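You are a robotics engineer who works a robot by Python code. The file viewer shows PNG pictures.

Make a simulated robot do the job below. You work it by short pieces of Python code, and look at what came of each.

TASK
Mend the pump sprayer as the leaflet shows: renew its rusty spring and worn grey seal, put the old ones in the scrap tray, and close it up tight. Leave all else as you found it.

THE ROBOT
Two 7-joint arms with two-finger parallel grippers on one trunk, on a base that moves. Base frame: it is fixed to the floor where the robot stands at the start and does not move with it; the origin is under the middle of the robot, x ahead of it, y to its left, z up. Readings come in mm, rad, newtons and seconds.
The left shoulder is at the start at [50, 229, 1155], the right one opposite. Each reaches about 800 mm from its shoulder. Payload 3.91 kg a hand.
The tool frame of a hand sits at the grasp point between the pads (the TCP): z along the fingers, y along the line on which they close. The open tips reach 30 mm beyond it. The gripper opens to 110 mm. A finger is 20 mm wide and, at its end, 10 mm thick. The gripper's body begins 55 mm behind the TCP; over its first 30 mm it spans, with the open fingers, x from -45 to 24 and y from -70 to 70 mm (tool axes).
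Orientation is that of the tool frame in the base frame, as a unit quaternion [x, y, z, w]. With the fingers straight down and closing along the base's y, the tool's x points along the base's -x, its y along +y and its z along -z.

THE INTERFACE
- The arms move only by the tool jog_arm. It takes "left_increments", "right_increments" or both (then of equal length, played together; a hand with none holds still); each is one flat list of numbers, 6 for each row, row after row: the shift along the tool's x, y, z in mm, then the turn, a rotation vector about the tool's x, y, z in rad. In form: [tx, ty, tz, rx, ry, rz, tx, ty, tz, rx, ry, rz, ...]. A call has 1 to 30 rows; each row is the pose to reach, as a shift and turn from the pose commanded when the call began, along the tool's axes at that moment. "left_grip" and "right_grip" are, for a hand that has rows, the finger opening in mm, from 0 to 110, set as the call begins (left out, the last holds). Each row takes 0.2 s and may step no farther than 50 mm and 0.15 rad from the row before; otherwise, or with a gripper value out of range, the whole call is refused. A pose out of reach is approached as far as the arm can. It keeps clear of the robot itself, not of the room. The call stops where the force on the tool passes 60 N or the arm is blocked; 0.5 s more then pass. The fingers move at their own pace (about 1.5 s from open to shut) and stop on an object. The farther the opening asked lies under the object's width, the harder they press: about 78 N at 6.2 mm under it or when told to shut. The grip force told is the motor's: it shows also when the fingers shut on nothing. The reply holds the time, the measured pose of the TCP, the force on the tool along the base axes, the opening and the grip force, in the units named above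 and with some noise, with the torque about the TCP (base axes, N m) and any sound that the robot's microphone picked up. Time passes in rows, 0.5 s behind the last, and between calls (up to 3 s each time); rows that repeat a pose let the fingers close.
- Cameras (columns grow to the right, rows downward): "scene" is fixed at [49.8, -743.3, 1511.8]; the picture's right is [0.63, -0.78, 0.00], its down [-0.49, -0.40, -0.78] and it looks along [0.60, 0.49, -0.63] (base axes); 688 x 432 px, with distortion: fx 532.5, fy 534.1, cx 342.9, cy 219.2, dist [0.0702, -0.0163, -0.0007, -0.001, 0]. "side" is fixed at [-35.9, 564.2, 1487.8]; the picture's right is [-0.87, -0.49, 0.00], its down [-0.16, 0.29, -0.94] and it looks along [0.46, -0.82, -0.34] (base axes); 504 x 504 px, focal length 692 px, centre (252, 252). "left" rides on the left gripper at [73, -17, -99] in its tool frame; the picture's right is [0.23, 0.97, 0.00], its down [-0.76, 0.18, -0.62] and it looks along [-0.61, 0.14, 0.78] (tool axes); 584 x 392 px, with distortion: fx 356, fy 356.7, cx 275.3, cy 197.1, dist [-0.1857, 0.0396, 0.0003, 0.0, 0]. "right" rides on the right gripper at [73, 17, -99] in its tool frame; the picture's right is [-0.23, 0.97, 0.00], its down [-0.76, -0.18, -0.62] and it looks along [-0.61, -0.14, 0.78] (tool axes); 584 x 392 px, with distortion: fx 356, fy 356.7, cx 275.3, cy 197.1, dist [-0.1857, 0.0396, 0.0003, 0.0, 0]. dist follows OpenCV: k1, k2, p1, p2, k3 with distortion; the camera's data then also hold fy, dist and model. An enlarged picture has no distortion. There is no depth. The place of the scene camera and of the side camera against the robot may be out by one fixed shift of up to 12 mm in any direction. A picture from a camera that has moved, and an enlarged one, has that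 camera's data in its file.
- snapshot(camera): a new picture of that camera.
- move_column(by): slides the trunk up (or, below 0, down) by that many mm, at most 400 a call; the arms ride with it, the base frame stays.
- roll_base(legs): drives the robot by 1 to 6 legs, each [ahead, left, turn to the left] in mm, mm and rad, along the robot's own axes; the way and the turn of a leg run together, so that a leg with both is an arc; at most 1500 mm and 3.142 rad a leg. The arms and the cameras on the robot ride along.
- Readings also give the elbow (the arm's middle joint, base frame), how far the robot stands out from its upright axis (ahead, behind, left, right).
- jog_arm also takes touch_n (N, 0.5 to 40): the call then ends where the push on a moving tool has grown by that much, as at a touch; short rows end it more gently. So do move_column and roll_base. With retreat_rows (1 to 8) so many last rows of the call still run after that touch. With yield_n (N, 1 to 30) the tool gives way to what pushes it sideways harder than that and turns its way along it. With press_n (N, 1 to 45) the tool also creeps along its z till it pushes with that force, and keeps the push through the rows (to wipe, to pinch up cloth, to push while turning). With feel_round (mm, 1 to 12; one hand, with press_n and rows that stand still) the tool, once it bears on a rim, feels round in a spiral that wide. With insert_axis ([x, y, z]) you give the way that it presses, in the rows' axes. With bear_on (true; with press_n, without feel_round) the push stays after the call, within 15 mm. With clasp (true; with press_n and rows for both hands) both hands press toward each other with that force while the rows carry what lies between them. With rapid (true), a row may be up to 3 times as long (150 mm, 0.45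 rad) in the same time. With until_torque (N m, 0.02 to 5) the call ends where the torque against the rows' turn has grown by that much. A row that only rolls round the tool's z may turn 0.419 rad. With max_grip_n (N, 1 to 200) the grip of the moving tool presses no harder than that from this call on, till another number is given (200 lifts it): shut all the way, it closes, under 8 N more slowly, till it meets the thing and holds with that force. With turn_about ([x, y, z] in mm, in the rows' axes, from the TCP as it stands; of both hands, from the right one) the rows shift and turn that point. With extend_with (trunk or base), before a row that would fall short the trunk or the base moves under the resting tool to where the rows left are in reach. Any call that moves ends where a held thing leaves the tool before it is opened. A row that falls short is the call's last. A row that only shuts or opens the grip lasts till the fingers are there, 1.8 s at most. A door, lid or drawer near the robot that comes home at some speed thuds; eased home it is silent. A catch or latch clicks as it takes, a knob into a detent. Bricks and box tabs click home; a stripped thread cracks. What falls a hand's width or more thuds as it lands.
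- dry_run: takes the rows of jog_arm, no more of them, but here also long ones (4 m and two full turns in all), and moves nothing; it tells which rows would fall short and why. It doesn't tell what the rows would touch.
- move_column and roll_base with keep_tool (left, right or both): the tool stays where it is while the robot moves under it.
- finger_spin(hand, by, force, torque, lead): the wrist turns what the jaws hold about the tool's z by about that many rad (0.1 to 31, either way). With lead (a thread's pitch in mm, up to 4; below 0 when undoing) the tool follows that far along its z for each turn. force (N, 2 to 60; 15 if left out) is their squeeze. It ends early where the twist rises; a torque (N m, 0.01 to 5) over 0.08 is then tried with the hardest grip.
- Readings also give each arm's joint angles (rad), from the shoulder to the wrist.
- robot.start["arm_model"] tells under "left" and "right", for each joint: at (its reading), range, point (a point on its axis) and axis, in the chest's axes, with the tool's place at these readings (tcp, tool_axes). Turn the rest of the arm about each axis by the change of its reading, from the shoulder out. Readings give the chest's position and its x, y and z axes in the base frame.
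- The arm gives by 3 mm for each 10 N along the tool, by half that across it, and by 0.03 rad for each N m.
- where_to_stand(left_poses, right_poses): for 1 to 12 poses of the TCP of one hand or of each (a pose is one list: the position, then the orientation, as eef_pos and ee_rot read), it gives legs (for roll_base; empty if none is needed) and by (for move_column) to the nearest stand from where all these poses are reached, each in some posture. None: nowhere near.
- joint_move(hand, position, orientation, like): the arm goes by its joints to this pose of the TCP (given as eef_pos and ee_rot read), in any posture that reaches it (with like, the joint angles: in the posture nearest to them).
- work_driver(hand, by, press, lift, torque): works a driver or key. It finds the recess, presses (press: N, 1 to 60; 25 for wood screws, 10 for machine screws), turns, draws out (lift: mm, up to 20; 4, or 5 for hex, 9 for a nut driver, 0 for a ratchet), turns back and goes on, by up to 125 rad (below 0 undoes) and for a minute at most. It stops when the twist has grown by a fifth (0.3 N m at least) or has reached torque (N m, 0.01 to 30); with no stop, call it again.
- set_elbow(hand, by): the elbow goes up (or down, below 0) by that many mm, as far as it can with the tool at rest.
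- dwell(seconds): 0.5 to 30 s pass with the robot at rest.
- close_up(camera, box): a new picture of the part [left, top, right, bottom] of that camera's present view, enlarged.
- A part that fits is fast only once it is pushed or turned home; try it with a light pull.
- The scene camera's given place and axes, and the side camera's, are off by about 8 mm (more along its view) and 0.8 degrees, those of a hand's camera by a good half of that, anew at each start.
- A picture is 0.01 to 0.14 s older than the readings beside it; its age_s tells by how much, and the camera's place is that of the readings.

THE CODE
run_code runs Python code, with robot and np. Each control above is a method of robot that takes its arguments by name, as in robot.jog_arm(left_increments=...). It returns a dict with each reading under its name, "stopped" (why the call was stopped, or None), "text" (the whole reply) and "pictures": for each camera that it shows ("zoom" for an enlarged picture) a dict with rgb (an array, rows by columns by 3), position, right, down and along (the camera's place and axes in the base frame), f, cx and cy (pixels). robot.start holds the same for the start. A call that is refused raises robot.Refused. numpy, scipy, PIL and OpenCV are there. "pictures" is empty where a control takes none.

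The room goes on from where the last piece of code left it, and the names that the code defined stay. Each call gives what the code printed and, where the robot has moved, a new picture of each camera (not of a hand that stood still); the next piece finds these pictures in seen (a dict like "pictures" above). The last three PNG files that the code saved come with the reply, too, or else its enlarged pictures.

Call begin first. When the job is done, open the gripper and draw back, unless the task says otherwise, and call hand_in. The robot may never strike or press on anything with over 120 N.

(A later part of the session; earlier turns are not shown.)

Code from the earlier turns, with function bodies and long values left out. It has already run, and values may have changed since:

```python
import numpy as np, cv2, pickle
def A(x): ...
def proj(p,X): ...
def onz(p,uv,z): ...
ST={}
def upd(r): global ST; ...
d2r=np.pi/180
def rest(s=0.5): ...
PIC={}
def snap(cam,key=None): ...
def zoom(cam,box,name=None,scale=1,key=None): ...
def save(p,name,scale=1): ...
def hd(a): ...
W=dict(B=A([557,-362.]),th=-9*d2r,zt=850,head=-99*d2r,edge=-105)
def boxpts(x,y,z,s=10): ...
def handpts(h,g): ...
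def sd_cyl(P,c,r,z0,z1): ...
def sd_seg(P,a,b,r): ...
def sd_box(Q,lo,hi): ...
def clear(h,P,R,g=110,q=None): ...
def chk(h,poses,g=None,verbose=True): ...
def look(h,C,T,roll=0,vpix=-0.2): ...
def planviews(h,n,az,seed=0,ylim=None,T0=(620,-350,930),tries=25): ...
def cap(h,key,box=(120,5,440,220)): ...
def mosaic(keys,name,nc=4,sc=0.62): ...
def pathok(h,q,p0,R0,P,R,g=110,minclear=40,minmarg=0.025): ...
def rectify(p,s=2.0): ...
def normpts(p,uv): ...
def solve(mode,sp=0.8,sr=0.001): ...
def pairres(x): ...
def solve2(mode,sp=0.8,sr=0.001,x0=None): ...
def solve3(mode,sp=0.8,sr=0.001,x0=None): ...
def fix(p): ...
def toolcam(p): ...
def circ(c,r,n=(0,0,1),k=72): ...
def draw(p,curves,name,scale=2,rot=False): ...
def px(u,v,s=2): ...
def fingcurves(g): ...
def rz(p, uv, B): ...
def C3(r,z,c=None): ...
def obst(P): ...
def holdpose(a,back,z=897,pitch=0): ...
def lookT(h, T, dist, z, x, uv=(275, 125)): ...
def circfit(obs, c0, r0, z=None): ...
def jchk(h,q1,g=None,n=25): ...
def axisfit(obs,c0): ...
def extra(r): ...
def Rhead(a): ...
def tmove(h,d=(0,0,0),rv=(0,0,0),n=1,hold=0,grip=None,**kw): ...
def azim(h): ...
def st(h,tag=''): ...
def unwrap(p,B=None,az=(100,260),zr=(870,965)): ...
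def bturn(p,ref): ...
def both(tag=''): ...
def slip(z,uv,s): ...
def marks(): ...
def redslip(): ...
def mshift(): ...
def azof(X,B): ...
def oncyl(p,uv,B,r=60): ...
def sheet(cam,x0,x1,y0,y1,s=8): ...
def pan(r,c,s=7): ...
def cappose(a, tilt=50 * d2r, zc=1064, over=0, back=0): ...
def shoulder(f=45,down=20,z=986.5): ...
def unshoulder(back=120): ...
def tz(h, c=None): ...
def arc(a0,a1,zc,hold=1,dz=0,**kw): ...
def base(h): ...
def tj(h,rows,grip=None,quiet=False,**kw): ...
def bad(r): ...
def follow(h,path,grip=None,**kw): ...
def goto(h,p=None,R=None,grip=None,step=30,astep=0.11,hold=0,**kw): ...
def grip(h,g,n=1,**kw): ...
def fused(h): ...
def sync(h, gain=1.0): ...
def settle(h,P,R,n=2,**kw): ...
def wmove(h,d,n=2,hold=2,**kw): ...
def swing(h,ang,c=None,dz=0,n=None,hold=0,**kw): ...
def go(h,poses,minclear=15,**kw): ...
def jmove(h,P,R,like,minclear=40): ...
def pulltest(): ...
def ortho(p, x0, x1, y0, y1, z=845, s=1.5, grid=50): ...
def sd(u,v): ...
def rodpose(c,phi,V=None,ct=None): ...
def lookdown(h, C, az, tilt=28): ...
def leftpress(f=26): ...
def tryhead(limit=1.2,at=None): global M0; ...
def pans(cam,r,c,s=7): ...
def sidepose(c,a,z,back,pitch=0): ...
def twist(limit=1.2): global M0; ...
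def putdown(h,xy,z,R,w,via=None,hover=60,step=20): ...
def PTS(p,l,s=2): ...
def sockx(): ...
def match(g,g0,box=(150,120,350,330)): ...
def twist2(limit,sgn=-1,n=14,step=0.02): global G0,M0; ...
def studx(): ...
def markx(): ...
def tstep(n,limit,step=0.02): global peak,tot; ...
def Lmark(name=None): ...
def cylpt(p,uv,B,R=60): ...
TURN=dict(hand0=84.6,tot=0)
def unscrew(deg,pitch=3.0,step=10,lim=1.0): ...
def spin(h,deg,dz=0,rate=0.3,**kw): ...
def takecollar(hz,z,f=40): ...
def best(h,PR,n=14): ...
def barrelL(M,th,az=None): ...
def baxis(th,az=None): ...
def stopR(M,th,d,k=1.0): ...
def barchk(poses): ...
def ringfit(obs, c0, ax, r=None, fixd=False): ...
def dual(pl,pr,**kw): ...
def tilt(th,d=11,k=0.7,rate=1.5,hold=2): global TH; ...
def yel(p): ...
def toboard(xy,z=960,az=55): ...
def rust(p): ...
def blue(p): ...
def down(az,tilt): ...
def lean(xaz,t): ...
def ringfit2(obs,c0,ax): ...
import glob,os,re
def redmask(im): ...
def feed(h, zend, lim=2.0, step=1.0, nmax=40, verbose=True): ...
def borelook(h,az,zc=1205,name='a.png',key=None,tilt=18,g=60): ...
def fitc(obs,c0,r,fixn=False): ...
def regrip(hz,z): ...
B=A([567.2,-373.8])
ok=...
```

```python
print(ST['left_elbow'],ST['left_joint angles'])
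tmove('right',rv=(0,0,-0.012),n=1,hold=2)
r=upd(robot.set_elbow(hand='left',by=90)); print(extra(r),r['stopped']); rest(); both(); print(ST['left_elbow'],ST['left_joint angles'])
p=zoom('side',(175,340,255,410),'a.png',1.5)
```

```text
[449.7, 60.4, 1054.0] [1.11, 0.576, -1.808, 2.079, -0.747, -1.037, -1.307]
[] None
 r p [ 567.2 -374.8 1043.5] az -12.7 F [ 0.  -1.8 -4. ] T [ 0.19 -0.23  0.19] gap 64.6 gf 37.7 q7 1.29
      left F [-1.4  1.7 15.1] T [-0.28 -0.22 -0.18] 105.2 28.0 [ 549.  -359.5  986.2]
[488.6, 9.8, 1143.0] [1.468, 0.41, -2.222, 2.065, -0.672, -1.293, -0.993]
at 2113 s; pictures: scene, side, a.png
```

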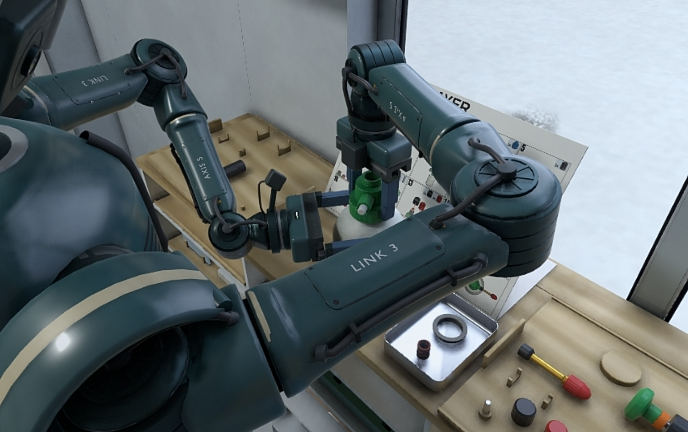

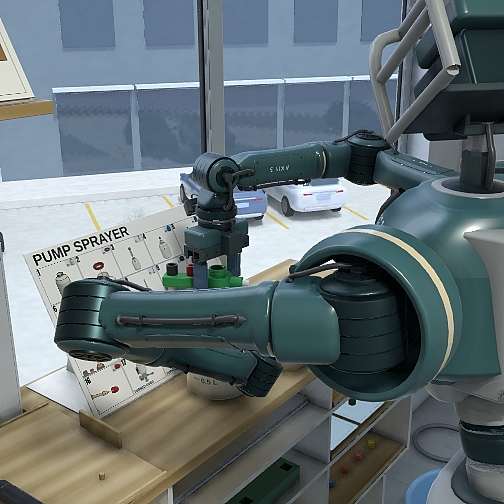

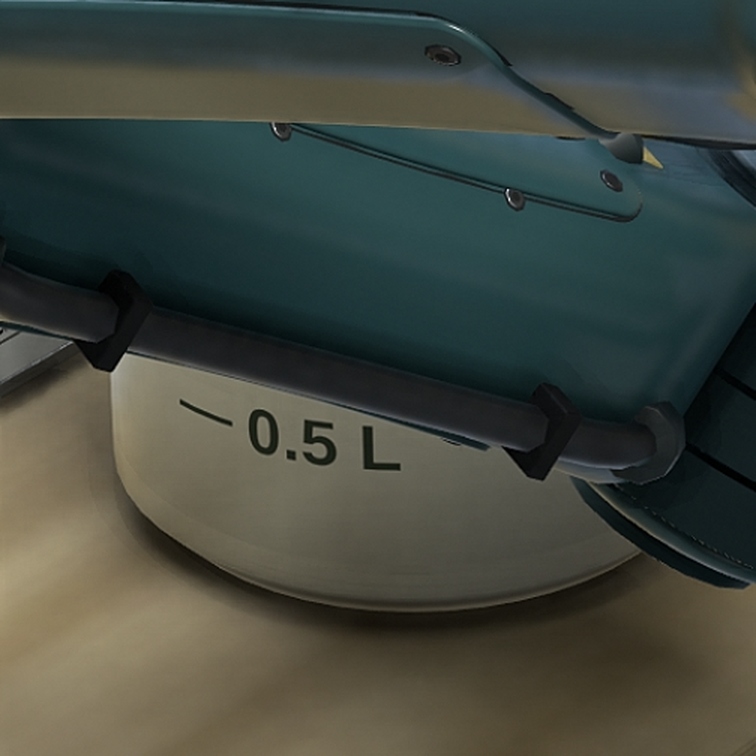

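```python
print(cylpt(fix(p),px(364,467,1.5),A([568,-374])), cylpt(fix(PIC['Lm3s']),(0,0),B) if False else '')
grip('left',94,n=4,max_grip_n=55); leftpress(30); grip('right',0,n=4,max_grip_n=78); rest(); both()
wmove('right',(0,0,-6),n=2,hold=2); rest(); both()
def gray(q): return cv2.cvtColor(q['rgb'],cv2.COLOR_RGB2GRAY).astype(np.float32)
def sock2(): return gray(zoom('right',(110,85,210,190)))
K0=markx()[0]; G0=sock2(); HA0=azim('right')
save(np.dstack([K0]*3).astype(np.uint8),'a.png',1); save(np.dstack([G0]*3).astype(np.uint8),'b.png',1)
```

```text
(np.float64(112.75296653613228), np.float64(875.0852814495535)) 
 r p [ 567.1 -375.2 1043.5] az -12.9 F [ 4.2 -2.5 -6.5] T [ 0.25 -0.17  0.07] gap 64.0 gf 76.1 q7 1.288
      left F [-4.8  6.6 35. ] T [-0.48 -0.64 -0.09] 105.0 45.4 [ 550.6 -357.3  985.3]
 r p [ 567.  -375.2 1043.4] az -12.7 F [ 3.6 -2.8  0. ] T [ 0.15 -0.02  0.07] gap 64.0 gf 75.9 q7 1.286
      left F [-3.1  4.8 34.3] T [-0.47 -0.64 -0.07] 105.0 45.7 [ 550.5 -357.3  985.3]
at 2121 s; pictures: scene, left, side, a.png, b.png
```

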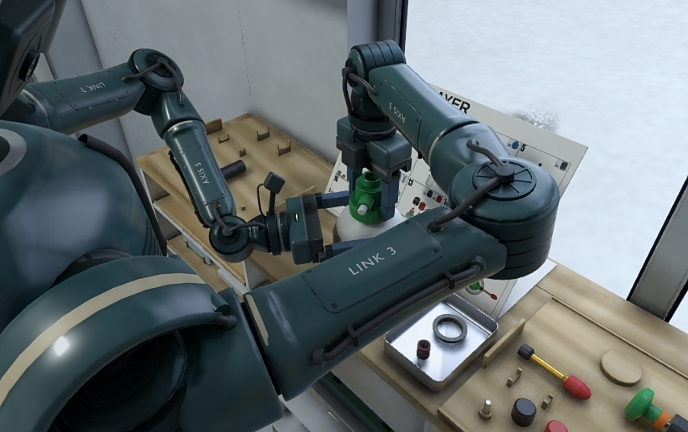

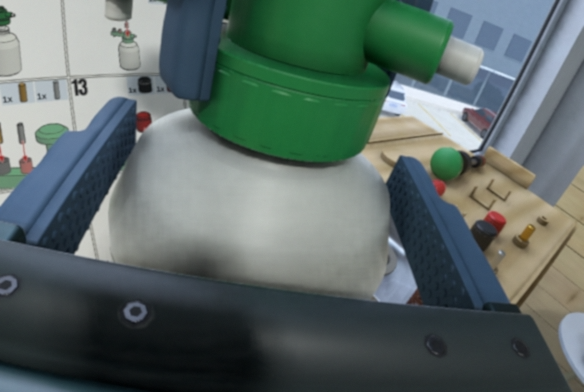

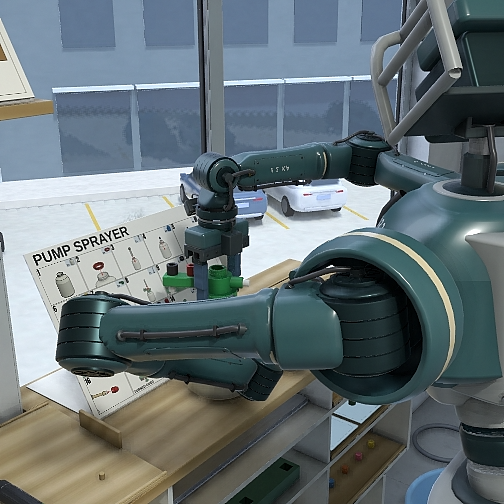

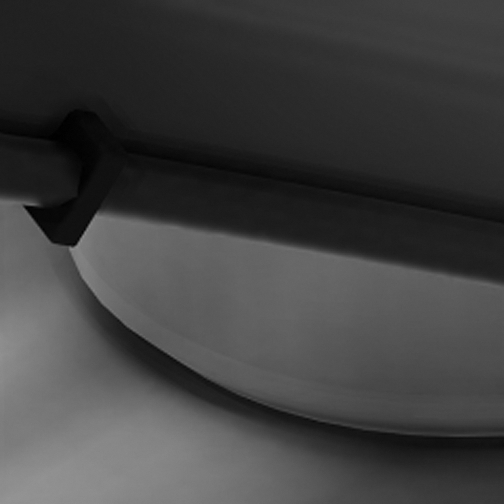

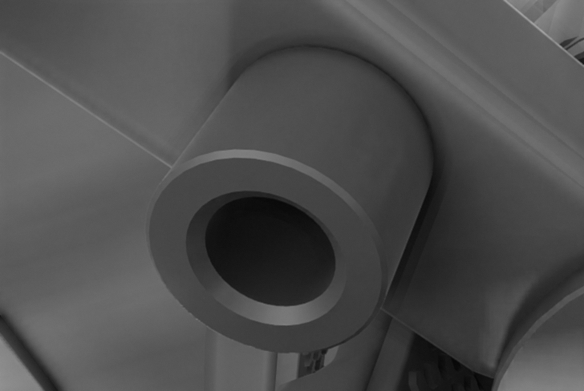

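```python
r=upd(robot.set_elbow(hand='left',by=60)); rest(); both()
K0=markx()[0]; G0=sock2(); HA0=azim('right')
save(np.dstack([K0]*3).astype(np.uint8),'a.png',1)
def tight(n,limit,step=0.03):
    peak=0
    for i in range(n):
        r=tmove('right',rv=(0,0,step),n=1,hold=3); T=ST['right_wrist_torque'][2]; peak=max(peak,T)
        k=markx()[0]
        print('hand %.1f T %.2f'%(azim('right')-HA0,T),'sock',match(sock2(),G0,(170,160,370,340)),'mark',match(k,K0,(130,150,440,260)),ST['right_force'],'LT',ST['left_wrist_torque'][2],ST['left_force'][2],ST['left_finger_gap'],ST['right_finger_gap'])
        if T>limit or T<peak-0.4 or r['stopped'] or extra(r): break
tight(14,1.6)
save(np.dstack([markx()[0]]*3).astype(np.uint8),'b.png',1)
```

```text
r p [ 567.  -375.3 1043.4] az -12.7 F [ 4.1 -2.8 -0.7] T [0.15 0.   0.1 ] gap 64.0 gf 76.2 q7 1.283
      left F [-4.8  4.4 34.9] T [-0.45 -0.67 -0.14] 105.0 44.7 [ 550.5 -357.4  985.2]
hand -1.4 T 0.41 sock (0, 0, 1.0) mark (0, 0, 0.99) [3.7, -3.5, -0.1] LT -0.17 36.5 105.0 64.0
hand -2.9 T 0.48 sock (0, 0, 0.99) mark (-1, 0, 0.99) [4.9, -4.0, -0.1] LT -0.19 35.7 105.0 64.0
hand -4.5 T 0.50 sock (0, 0, 0.99) mark (-1, -1, 0.98) [4.4, -4.5, 0.2] LT -0.26 35.8 105.0 64.0
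hand -6.3 T 0.56 sock (0, 0, 0.99) mark (-2, -1, 0.99) [4.8, -4.4, 1.8] LT -0.35 34.3 105.0 64.0
hand -7.5 T 0.76 sock (0, 0, 0.99) mark (-2, -1, 0.99) [4.7, -4.0, 0.3] LT -0.39 36.1 105.0 64.0
hand -9.3 T 0.68 sock (0, 0, 0.99) mark (-2, -1, 0.97) [4.3, -3.7, 1.8] LT -0.47 35.5 105.0 64.0
hand -11.0 T 0.69 sock (0, 0, 0.99) mark (-3, -2, 0.97) [4.3, -3.5, 0.6] LT -0.5 35.2 105.0 64.0
hand -12.7 T 0.76 sock (0, 0, 0.99) mark (-3, -2, 0.97) [4.2, -4.5, 0.9] LT -0.54 35.5 105.0 64.0
hand -14.3 T 0.80 sock (0, 0, 0.99) mark (-3, -2, 0.96) [4.5, -4.3, 0.4] LT -0.65 35.3 105.0 64.0
hand -15.7 T 0.83 sock (0, -1, 0.98) mark (-4, -2, 0.96) [3.1, -4.0, 0.9] LT -0.65 36.4 105.0 64.0
hand -17.3 T 0.90 sock (0, -1, 0.98) mark (-4, -2, 0.95) [3.5, -2.8, 0.2] LT -0.72 35.4 105.0 64.0
hand -18.9 T 0.94 sock (0, -1, 0.98) mark (-4, -3, 0.95) [3.7, -3.3, -0.1] LT -0.74 34.9 105.0 64.0
hand -20.6 T 0.99 sock (0, -1, 0.98) mark (-5, -3, 0.94) [3.5, -2.2, -0.3] LT -0.86 35.3 105.0 64.0
hand -22.1 T 1.08 sock (0, -1, 0.98) mark (-5, -3, 0.94) [1.3, -4.0, -0.7] LT -0.88 35.4 105.0 64.0
at 2135 s; pictures: scene, right, side, a.png, b.png
```

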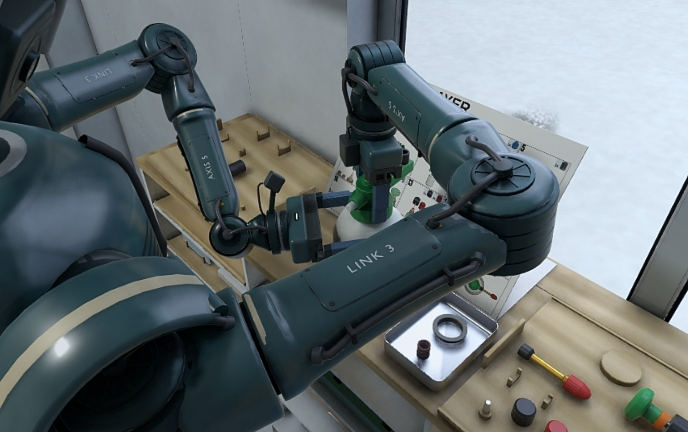

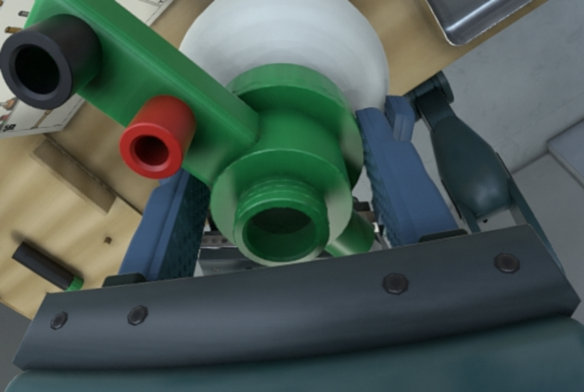

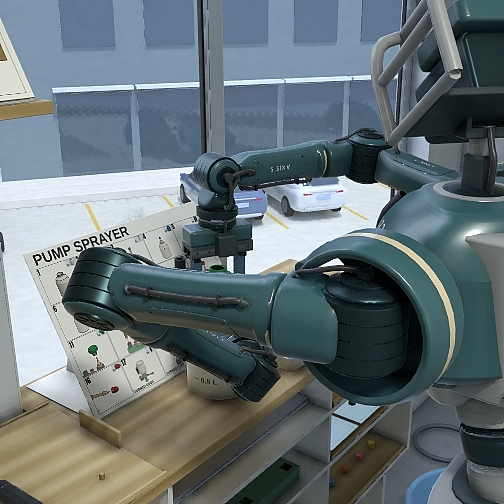

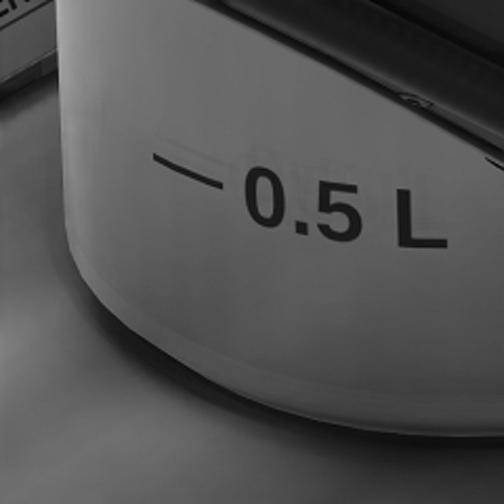

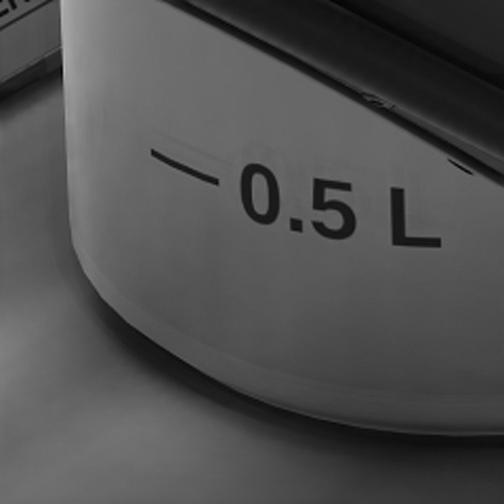

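```python
tight(14,1.6)
rest(); both()
```

```text
hand -23.6 T 1.19 sock (0, -1, 0.97) mark (-6, -3, 0.93) [2.6, -6.1, -0.3] LT -0.95 36.1 105.0 64.0
hand -25.4 T 1.16 sock (0, -1, 0.97) mark (-6, -3, 0.92) [3.8, -4.4, 0.6] LT -1.01 36.5 105.0 64.0
hand -27.0 T 1.36 sock (0, -1, 0.97) mark (-6, -3, 0.9) [4.2, -5.2, 0.8] LT -1.13 36.8 105.0 64.0
hand -28.6 T 1.28 sock (0, -1, 0.97) mark (-7, -4, 0.89) [2.8, -6.0, 1.0] LT -1.15 36.8 105.0 64.0
hand -30.1 T 1.37 sock (0, -1, 0.96) mark (-7, -4, 0.89) [2.3, -5.9, 0.1] LT -1.18 36.4 105.0 64.0
hand -31.9 T 1.54 sock (0, -1, 0.96) mark (-7, -3, 0.87) [3.0, -7.0, 1.4] LT -1.3 35.8 105.0 64.0
hand -33.5 T 1.58 sock (0, -1, 0.95) mark (-8, -4, 0.86) [2.9, -7.2, 0.3] LT -1.33 36.9 105.0 64.0
hand -34.8 T 1.66 sock (0, -1, 0.94) mark (-8, -4, 0.84) [2.1, -6.8, -0.4] LT -1.37 36.2 105.0 64.0
 r p [ 565.3 -375.8 1043. ] az -48.1 F [ 2.2 -6.4  0.7] T [0.24 0.02 1.42] gap 64.0 gf 76.1 q7 1.901
      left F [-1.8  7.4 36.3] T [-0.55 -0.65 -1.37] 105.0 45.2 [ 550.3 -357.3  985.2]
at 2142 s; pictures: scene, right, side, 3056_zoom.png, 3058_zoom.png, 3059_zoom.png
```

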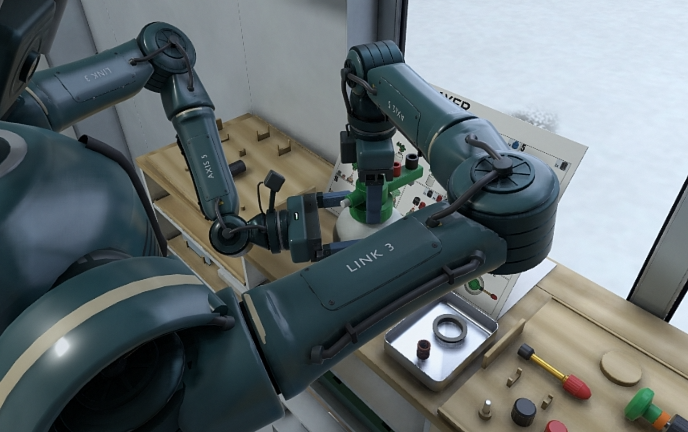

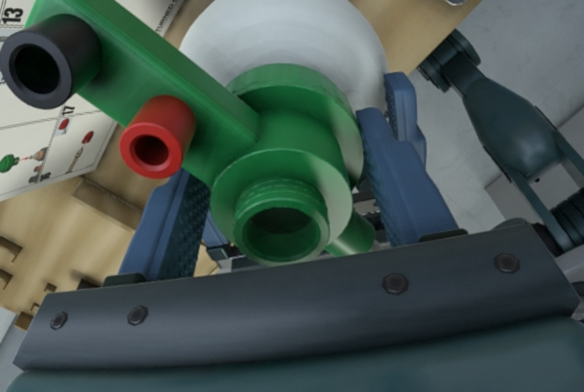

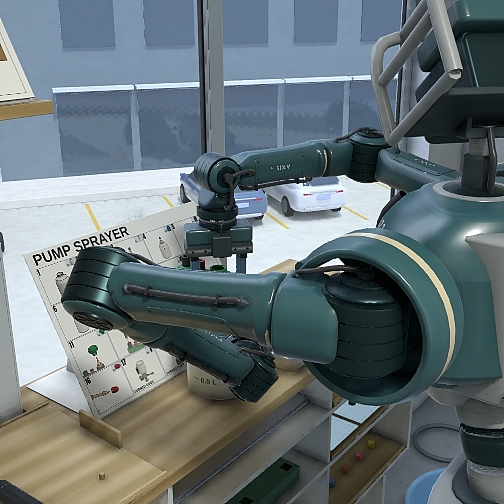

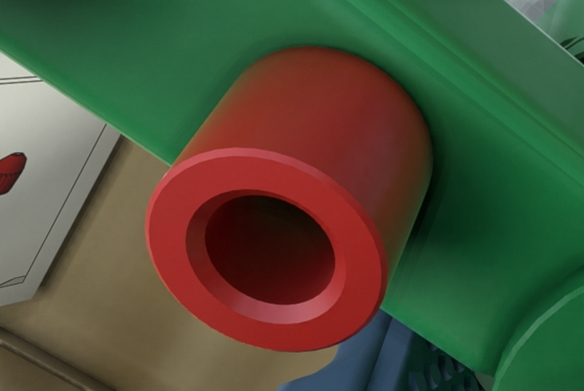

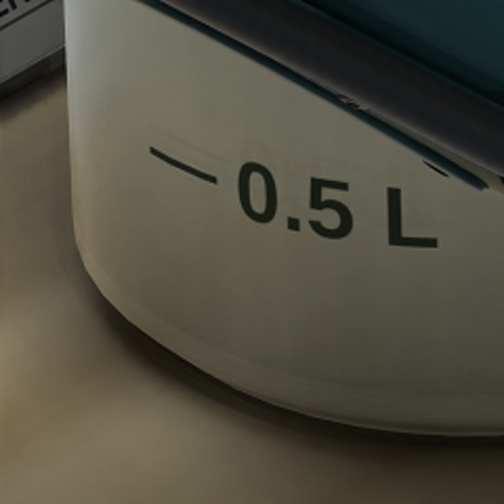

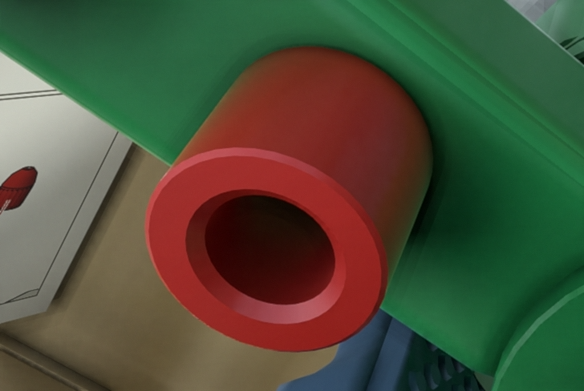

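```python
for i in range(9):
    r=tmove('right',rv=(0,0,-0.015),n=1,hold=3); T=ST['right_wrist_torque'][2]
    k=markx()[0]; q=zoom('right',(110,85,210,190))
    print('hand %.1f T %.2f'%(azim('right')-HA0,T),'q7',ST['right_joint angles'][6],'sock',match(gray(q),G0,(170,160,370,340)),'mark',match(k,K0,(240,160,440,260)),ST['right_force'],'LT',ST['left_wrist_torque'][2])
    if T<-0.9: break
print(list(PIC.keys())[:140])
p=snap('right','h_t1'); q=fix(p); a=onz(q,(37,63),1071); b=onz(q,(150,150),1071); P=fused('right')[0]
print(a,b,P,np.degrees(np.arctan2(*(a-b)[1::-1])),np.degrees(np.arctan2(*(a-P)[1::-1])))
save(p,'a.png',1)
```

```text
hand -35.7 T 0.94 q7 1.906 sock (0, -1, 0.94) mark (-7, -3, 0.94) [1.9, -6.1, 0.1] LT -1.3
hand -35.5 T 0.70 q7 1.902 sock (-1, -2, 0.94) mark (-5, -3, 0.96) [2.2, -5.4, -0.3] LT -1.1
hand -35.1 T 0.39 q7 1.895 sock (-1, -2, 0.94) mark (-3, -3, 0.97) [1.4, -5.0, 0.3] LT -0.78
hand -34.6 T 0.20 q7 1.887 sock (-1, -2, 0.95) mark (-1, -2, 0.98) [1.6, -4.4, -0.1] LT -0.55
hand -34.3 T -0.07 q7 1.881 sock (-1, -2, 0.95) mark (0, -3, 0.98) [4.3, -2.9, 0.3] LT -0.38
hand -33.8 T -0.32 q7 1.873 sock (-1, -2, 0.95) mark (3, -2, 0.99) [4.1, -2.1, 0.0] LT -0.12
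hand -33.3 T -0.42 q7 1.862 sock (-1, -2, 0.95) mark (4, -2, 0.99) [3.3, -3.0, 0.6] LT 0.06
hand -32.5 T -0.65 q7 1.85 sock (-1, -2, 0.96) mark (6, -2, 1.0) [3.2, -1.5, 0.3] LT 0.24
hand -31.9 T -0.65 q7 1.838 sock (-1, -2, 0.96) mark (7, -2, 0.99) [3.6, -1.2, -0.3] LT 0.31
['r1', 'r1z', 'r2', 'r2z', 'r3', 'r3z', 'r3b', 'sb', 'base', 'L0', 'L0z', 'L1', 'L1z', 'L2', 'L2z', 'L3', 'L3z', 'L4', 'L4z', 'L5', 'L5z', 'L6', 'L6z', 'L7', 'L7z', 'R0', 'R0z', 'R1', 'R1z', 'R2', 'R2z', 'R3', 'R3z', 'R4', 'R4z', 'R5', 'R5z', 'R6', 'R6z', 'R7', 'R7z', 'S0', 'D0', 'LB0', 'LB0z', 'LB1', 'LB1z', 'LB2', 'LB2z', 'm1', 'm2', 'm3', 'Lref', 'sh', 'n1', 'n2', 'rod1', 'rod2', 'RB1', 'RBs', 'RB2', 'RB2z', 'bore', 'ln', 'ln2', 'lanceoff', 'h1', 'h2', 'handleoff', 'c1', 'c2', 'g1', 'g2', 'g3', 'pins', 'pin1', 'pin2', 'pin2f', 'pin3', 'brassS', 'brassH', 'ring2', 'ring2b', 'gp1', 'greyS', 'greyH', 'ring1', 'neck1', 'neck2', 'mk2', 'lj', 'Lm3', 'Lm3s', 'headheld', 'openS', 'openL', 'openLz', 'headput', 'bar1', 'barS', 'barL', 'ho1', 'st1', 'st2', 'y1', 'y1s', 'y2', 'yput', 'st3', 's1', 'b0', 'tray1', 'st4', 'st5', 'bl1', 'bl2', 'bl3', 'bput', 'seal1', 'seal1s', 'sealout', 'sealheld', 'ho2', 'barheld2', 'ns1', 'ns1z', 'ns2', 'ns3', 'ns4', 'ns5', 'sh1', 'sh2', 'sh3', 'sh4', 'sh5', 'sh6', 'sh7', 'spr0', 'bt_sc', 'bt_si']
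[ 645.57 -393.25 1071.  ] [ 612.67 -385.4  1071.  ] [ 567.07 -376.14 1042.73] -13.409754642305954 -12.29300008603558
at 2151 s; pictures: scene, right, side, a.png
```

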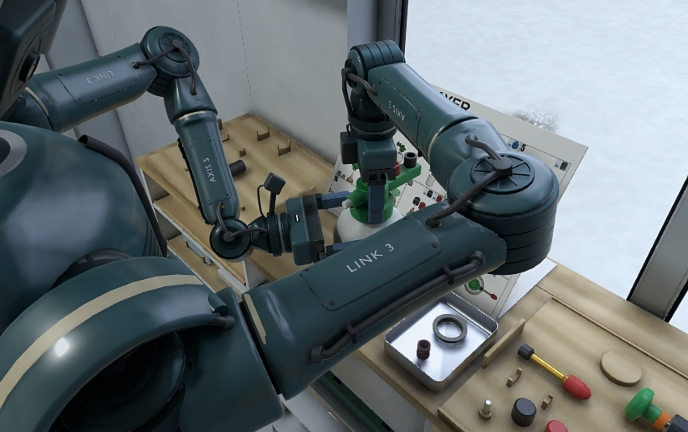

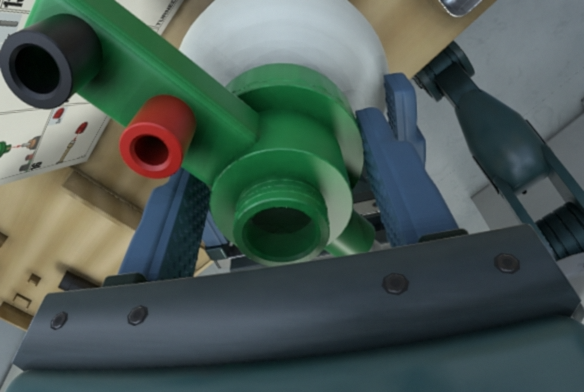

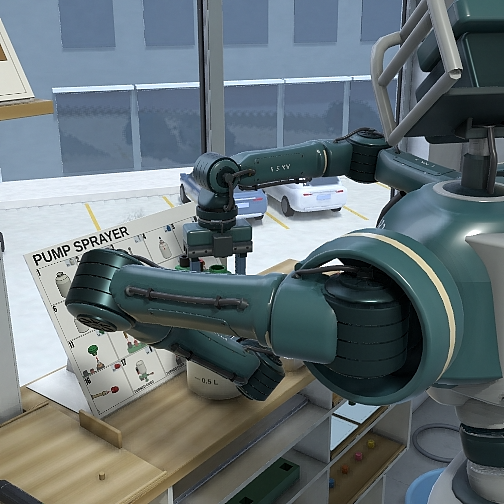

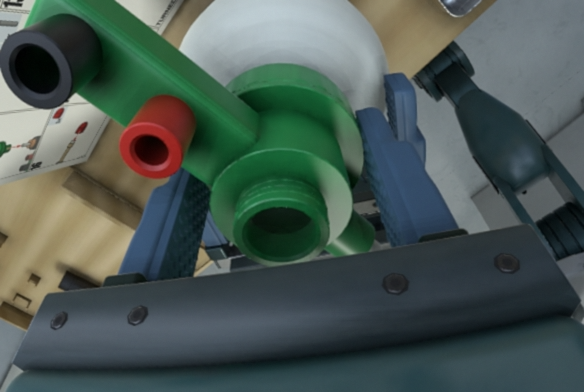

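```python
tmove('right',rv=(0,0,0.045),n=2,hold=2); print(ST['right_wrist_torque'])
ks=['sb','base','S0','D0','m1','m2','m3','Lref','sh','n1','n2','rod1','rod2','bore','ln','ln2','h1','h2','c1','c2','g1','g2','g3','pins','mk2','lj','Lm3','Lm3s']
tiles=[]
for k in ks:
    p=PIC[k]; im=cv2.resize(p['rgb'],(260,190)).copy(); cv2.putText(im,'%s %s %d'%(k,p['cam'],p['f']),(3,14),0,0.5,(255,255,0),1); tiles.append(im)
while len(tiles)%6: tiles.append(tiles[0]*0)
save(np.vstack([np.hstack(tiles[i:i+6]) for i in range(0,len(tiles),6)]),'a.png',1)
print(sorted(glob.glob('*.png'))[:5],len(glob.glob('*.png')), os.listdir('.')[:30])
```

```text
[0.23, 0.09, 0.33]
['a.png', 'b.png', 'c.png'] 3 ['h1.py', 'h5.py', 'now.json', 'h16.py', '.link', 'h7.py', 'h10.py', '.new', 'h15.py', 'a.png', 'h19.py', 'h12.py', '.mark', 'c.png', 'h11.py', 'h2.py', 'h4.py', '.shown', 'h20.py', 'h3.py', 'h21.py', 'h18.py', 'h8.py', 'printed.txt', 'h6.py', 'h14.py', 'pics', 'h9.py', 'h17.py', 'cal.pk']
at 2151 s; pictures: scene, side, a.png
```

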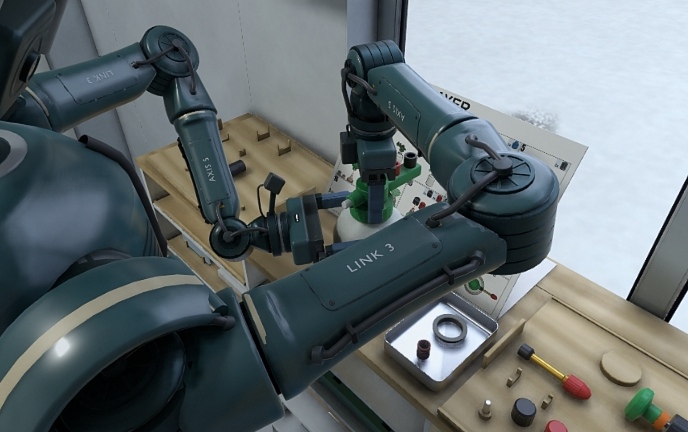

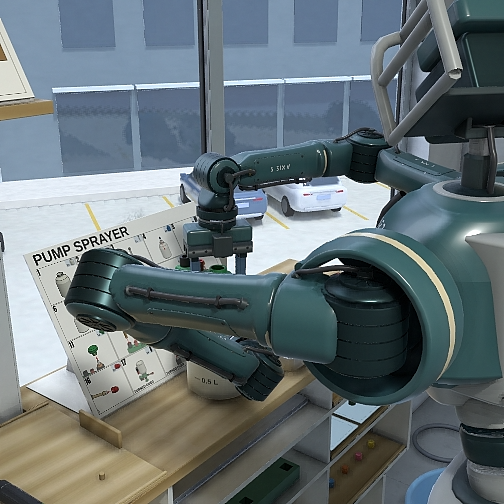

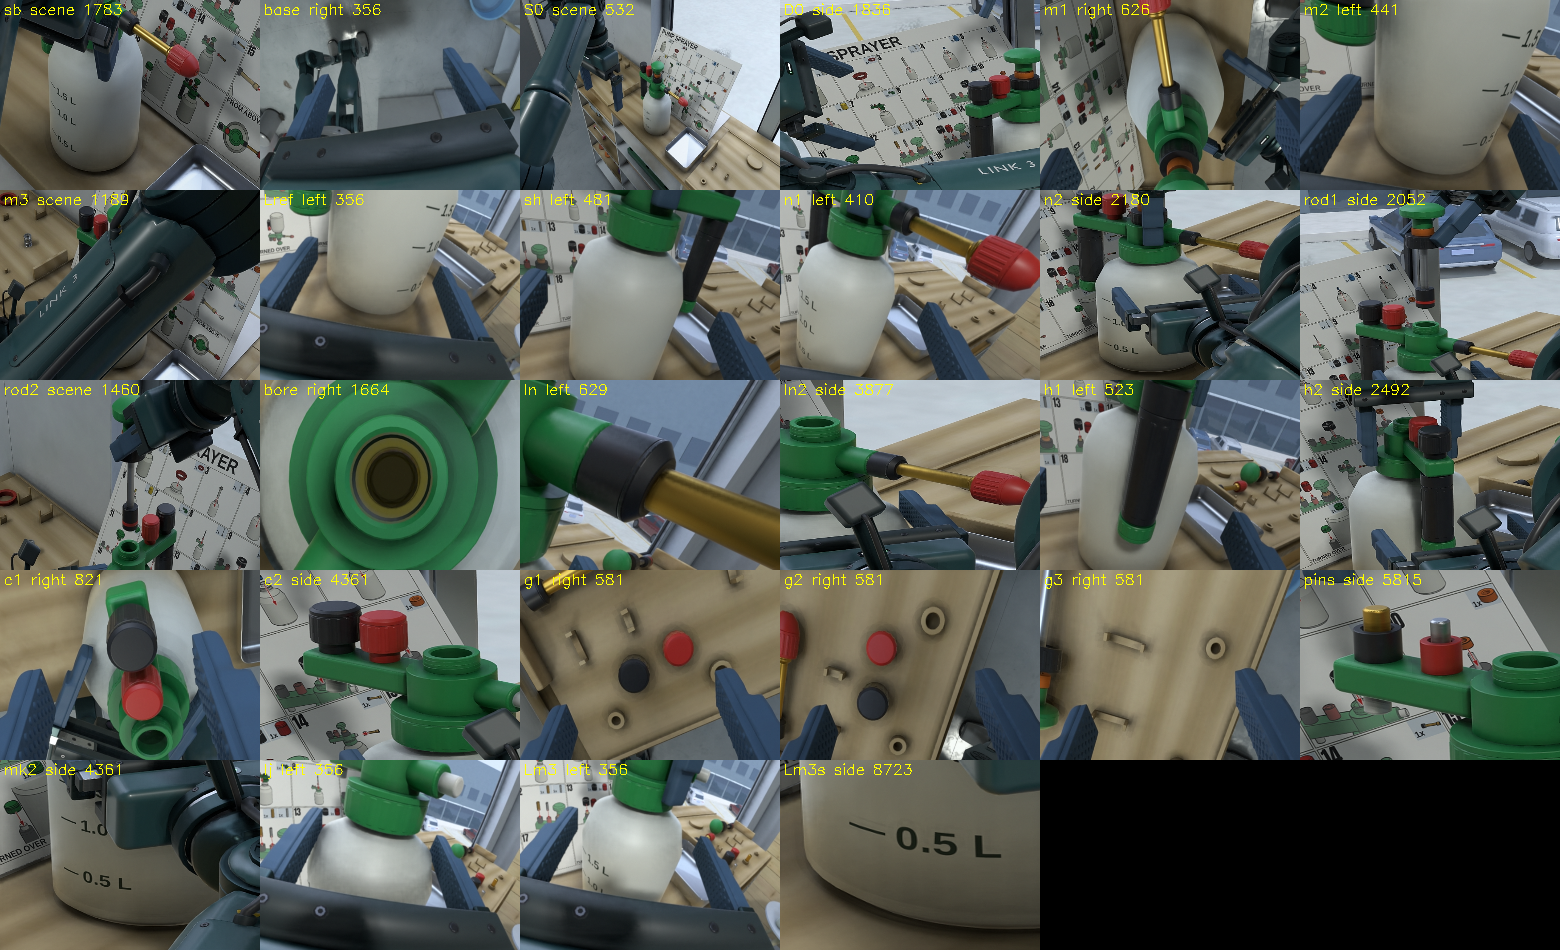

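```python
zoom('left',(175,20,405,170),key='hn_l5')
def edgefit(p,c0,r,z0,side,a0,a1,sign=0,win=7):
    # sub-pixel edge points near a projected circle
    g=p['rgb'].astype(np.float32); pts=[]
    feat=cv2.GaussianBlur(g[...,1]-0.5*(g[...,0]+g[...,2]),(0,0),0.8)
    for a in np.linspace(a0,a1,25):
        X=A([*c0,z0])+r*hd(a*d2r); u,v=proj(p,X); u=int(round(u)); v=int(round(v))
        if not(3<u<p['rgb'].shape[1]-3 and win+2<v<p['rgb'].shape[0]-win-2): continue
        col=feat[v-win:v+win+1,u-1:u+2].mean(1); d=-np.diff(col); k=d.argmax()
        if 0<k<len(d)-1: k=k+0.5*(d[k-1]-d[k+1])/(d[k-1]-2*d[k]+d[k+1])
        pts.append((u,v-win+k+0.5))
    return pts
for k in ('hn_l3','hn_l4','hn_l5'):
    p=toolcam(PIC[k]); print(k,PIC[k]['tool'][0],p['f'],p['cx'],p['cy'])
im=[(255*(PIC[k]['rgb']/255.)**0.7).astype(np.uint8) for k in ('hn_l3','hn_l4','hn_l5')]
save(im[0],'a.png',2); save(im[1],'b.png',2); save(im[2],'c.png',2)
```

```text
hn_l3 [ 548.7 -357.7  986.1] 827.8 252.9 501.1
hn_l4 [ 547.9 -358.2  986.6] 827.8 252.9 501.1
hn_l5 [ 547.8 -358.6  985.5] 840.8 252.9 453.3
at 2151 s; pictures: a.png, b.png, c.png
```

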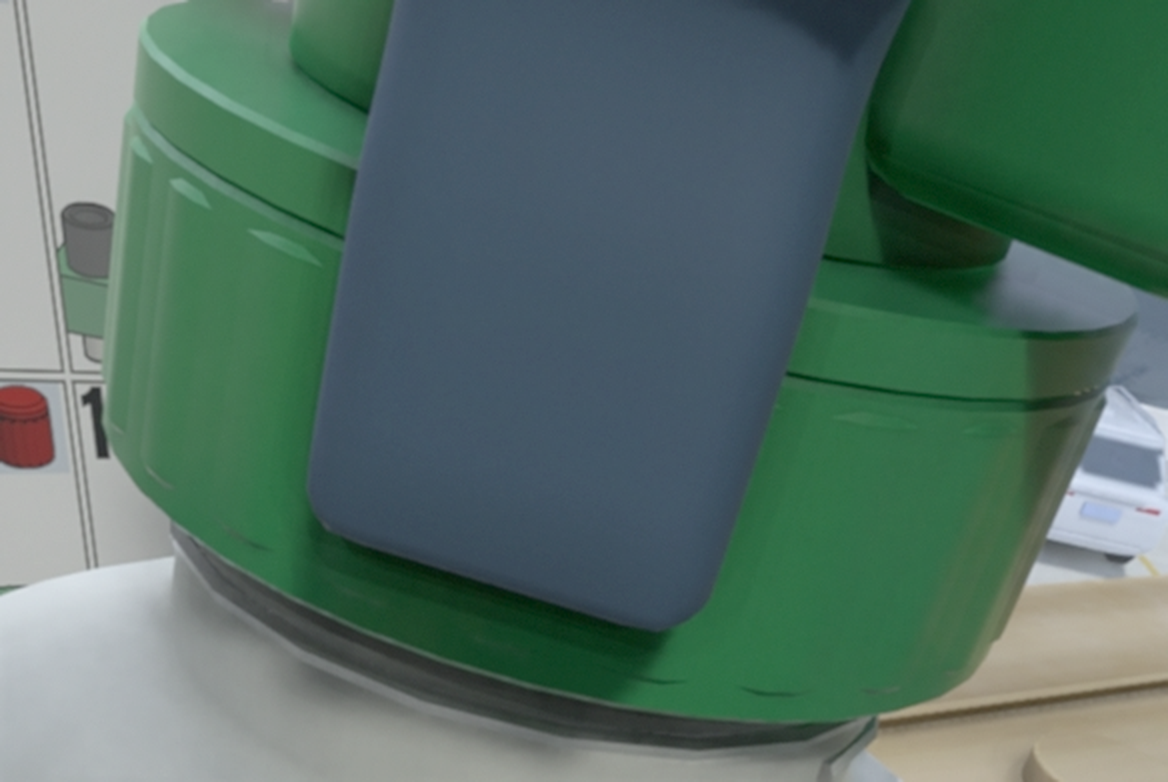

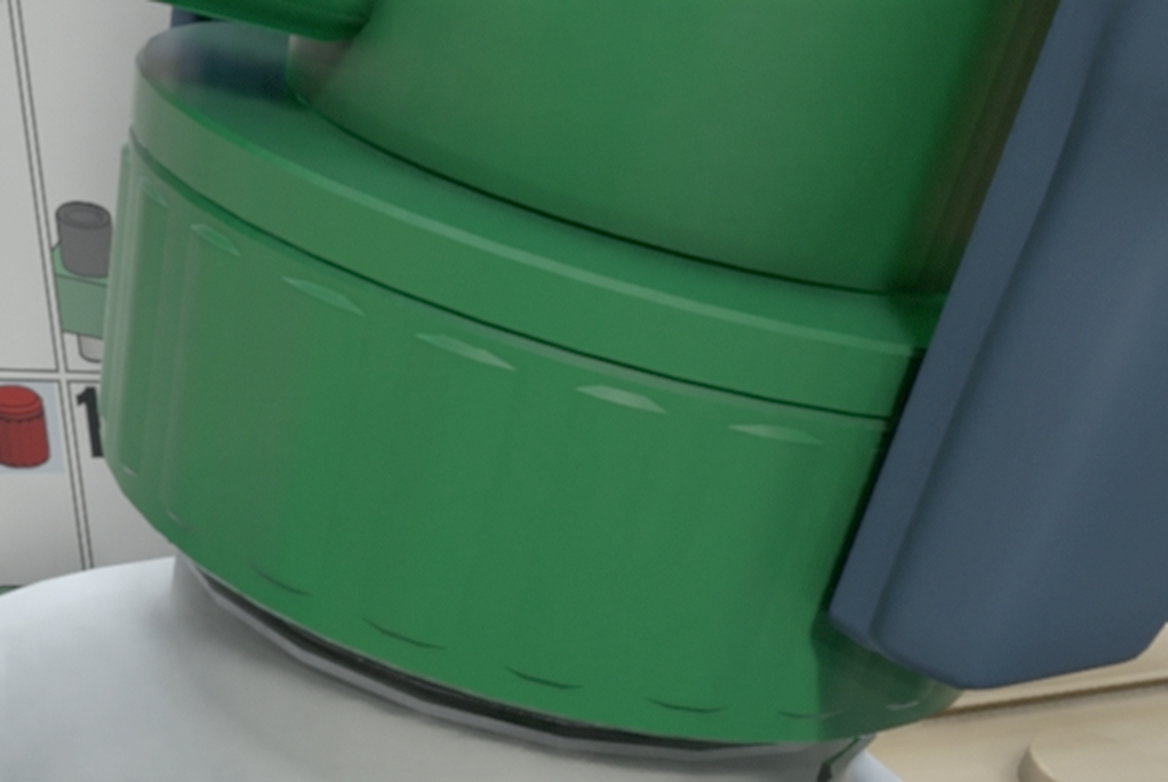

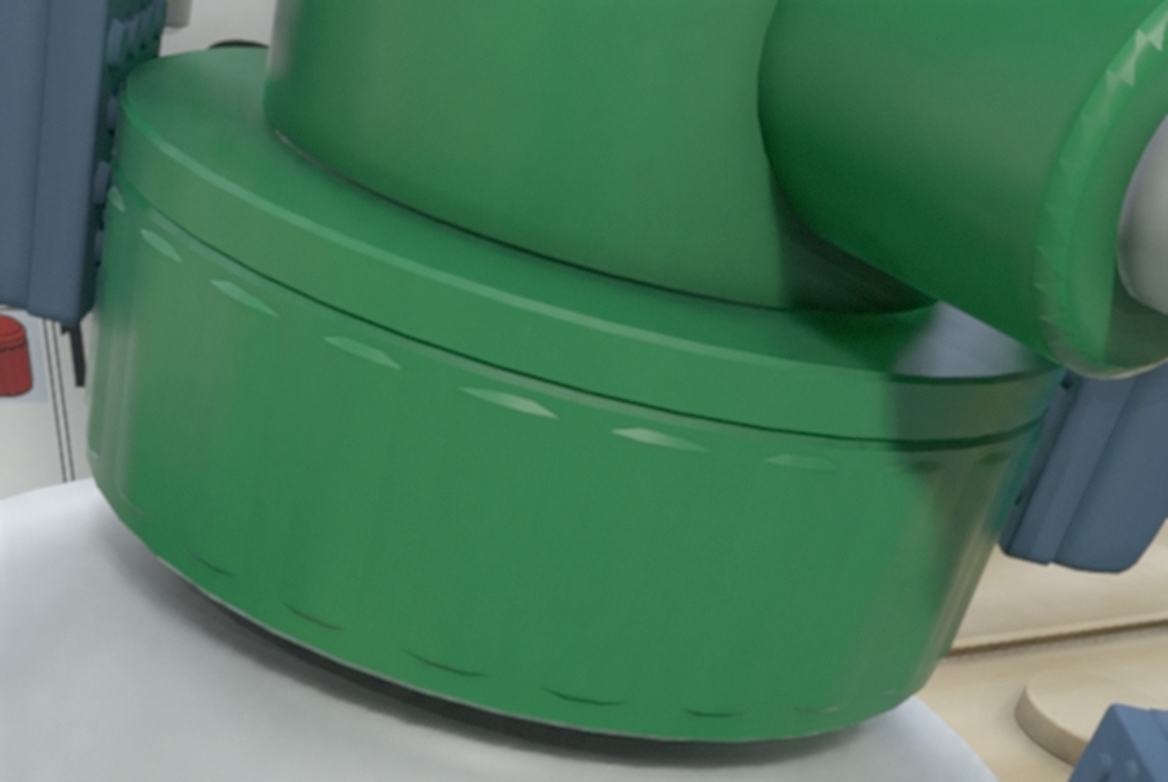

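```python
tight(8,1.62,step=0.025)
for i in range(3):
    rest(); print(ST['right_wrist_torque'],azim('right'),ST['right_joint angles'][6])
p=zoom('side',(182,365,222,405),'a.png',1,key='Lm6')
```

```text
hand -32.9 T 0.71 sock (-1, -2, 0.95) mark (3, -3, 0.99) [3.7, -3.8, 0.4] LT -0.27 34.8 105.0 64.0
hand -33.9 T 1.00 sock (-1, -2, 0.95) mark (1, -3, 0.97) [3.3, -5.5, -0.3] LT -0.61 35.1 105.0 64.0
hand -34.9 T 1.22 sock (-1, -2, 0.95) mark (-1, -4, 0.94) [4.6, -4.2, 1.2] LT -0.84 35.4 105.0 64.0
hand -35.8 T 1.34 sock (-1, -2, 0.94) mark (-2, -4, 0.93) [2.6, -5.2, 1.9] LT -0.99 35.4 105.0 64.0
hand -37.1 T 1.49 sock (-1, -2, 0.94) mark (-4, -4, 0.89) [2.2, -5.8, 1.1] LT -1.16 36.6 105.0 64.0
hand -38.2 T 1.63 sock (-1, -2, 0.94) mark (-5, -4, 0.86) [3.4, -6.2, 0.5] LT -1.29 35.8 105.0 64.0
[0.02, -0.14, 1.43] -51.44045809909826 1.96
[-0.01, -0.16, 1.25] -51.69617888903593 1.965
[-0.05, -0.11, 1.16] -52.05511964002018 1.97
at 2158 s; pictures: scene, right, side, a.png
```

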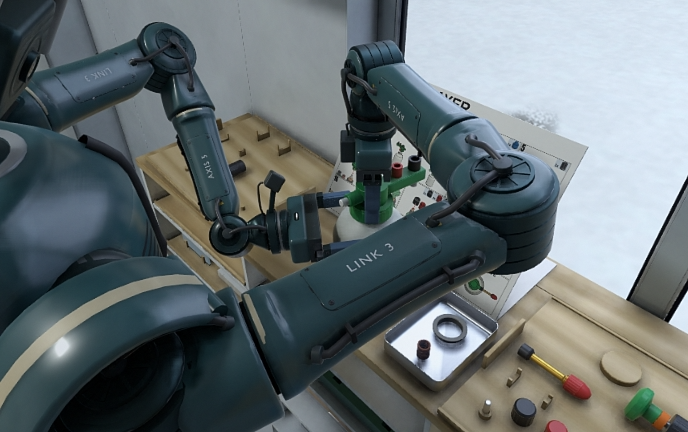

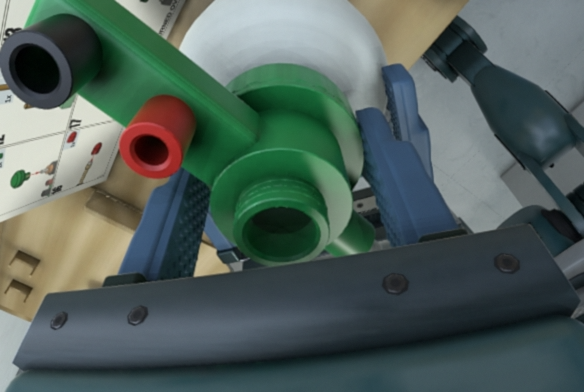

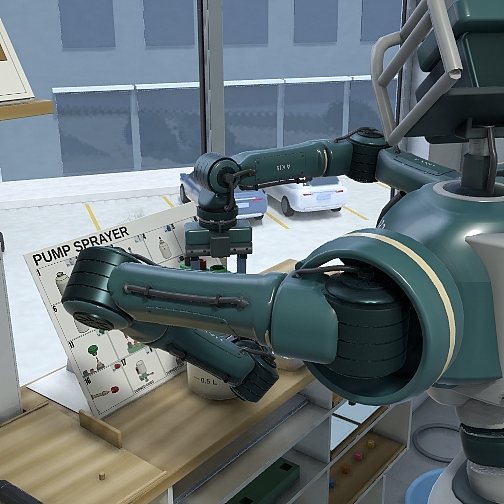

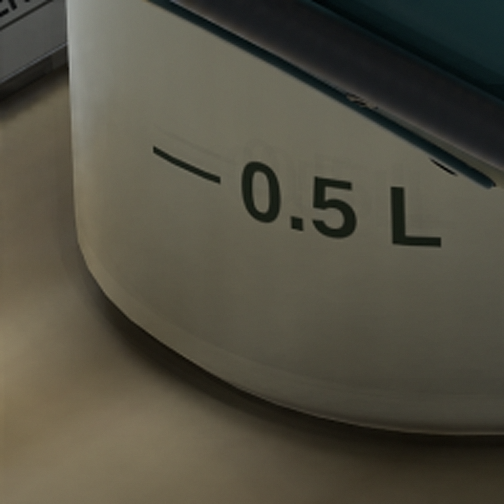

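```python
tmove('right',rv=(0,0,-0.05),n=2,hold=2); print(ST['right_wrist_torque'])
TURN['beam']=azim('right')+34.8; print(TURN)
grip('right',70,n=3,max_grip_n=10); grip('right',82,n=3)
wmove('right',(0,0,85),n=6,hold=1); sync('right')
r=upd(robot.set_elbow(hand='left',by=-130)); rest(); both()
def boxof(p):
    s=p['f']/692.; h,w=p['rgb'].shape[:2]; l=252-p['cx']/s; t=252-p['cy']/s; return l,t,l+w/s,t+h/s
for k in ('c2','ln2','pins','h2','n2'): print(k,np.round(boxof(PIC[k]),1),PIC[k]['along'])
save(PIC['c2'],'a.png',2)
p=zoom('side',np.round(boxof(PIC['c2'])),'b.png',2,key='c2n'); print(boxof(p))
save(PIC['ln2'],'c.png',2)
```

```text
[-0.03, -0.16, 0.26]
{'hand0': 84.6, 'tot': -886.0, 'beam': np.float64(-16.383230513142607)}
 r p [ 567.6 -373.1 1124.1] az -51.4 F [0.4 0.8 0. ] T [ 0.01 -0.01  0.  ] gap 82.0 gf 0.1 q7 1.923
      left F [-0.8 -3.  31.4] T [-0.54 -0.58 -0.06] 105.2 44.9 [ 548.9 -361.5  986. ]
c2 [160. 235. 240. 315.] [ 0.46 -0.82 -0.34]
ln2 [205. 250. 295. 340.] [ 0.46 -0.82 -0.34]
pins [165. 240. 225. 300.] [ 0.46 -0.82 -0.34]
h2 [160.  240.  300.  379.9] [ 0.46 -0.82 -0.34]
n2 [150.1 250.  310.  409.9] [ 0.46 -0.82 -0.34]
(160.04851096999013, 235.00896398358515, 240.0063275178248, 314.96678053141983)
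at 2167 s; pictures: scene, right, side, a.png, b.png, c.png
```

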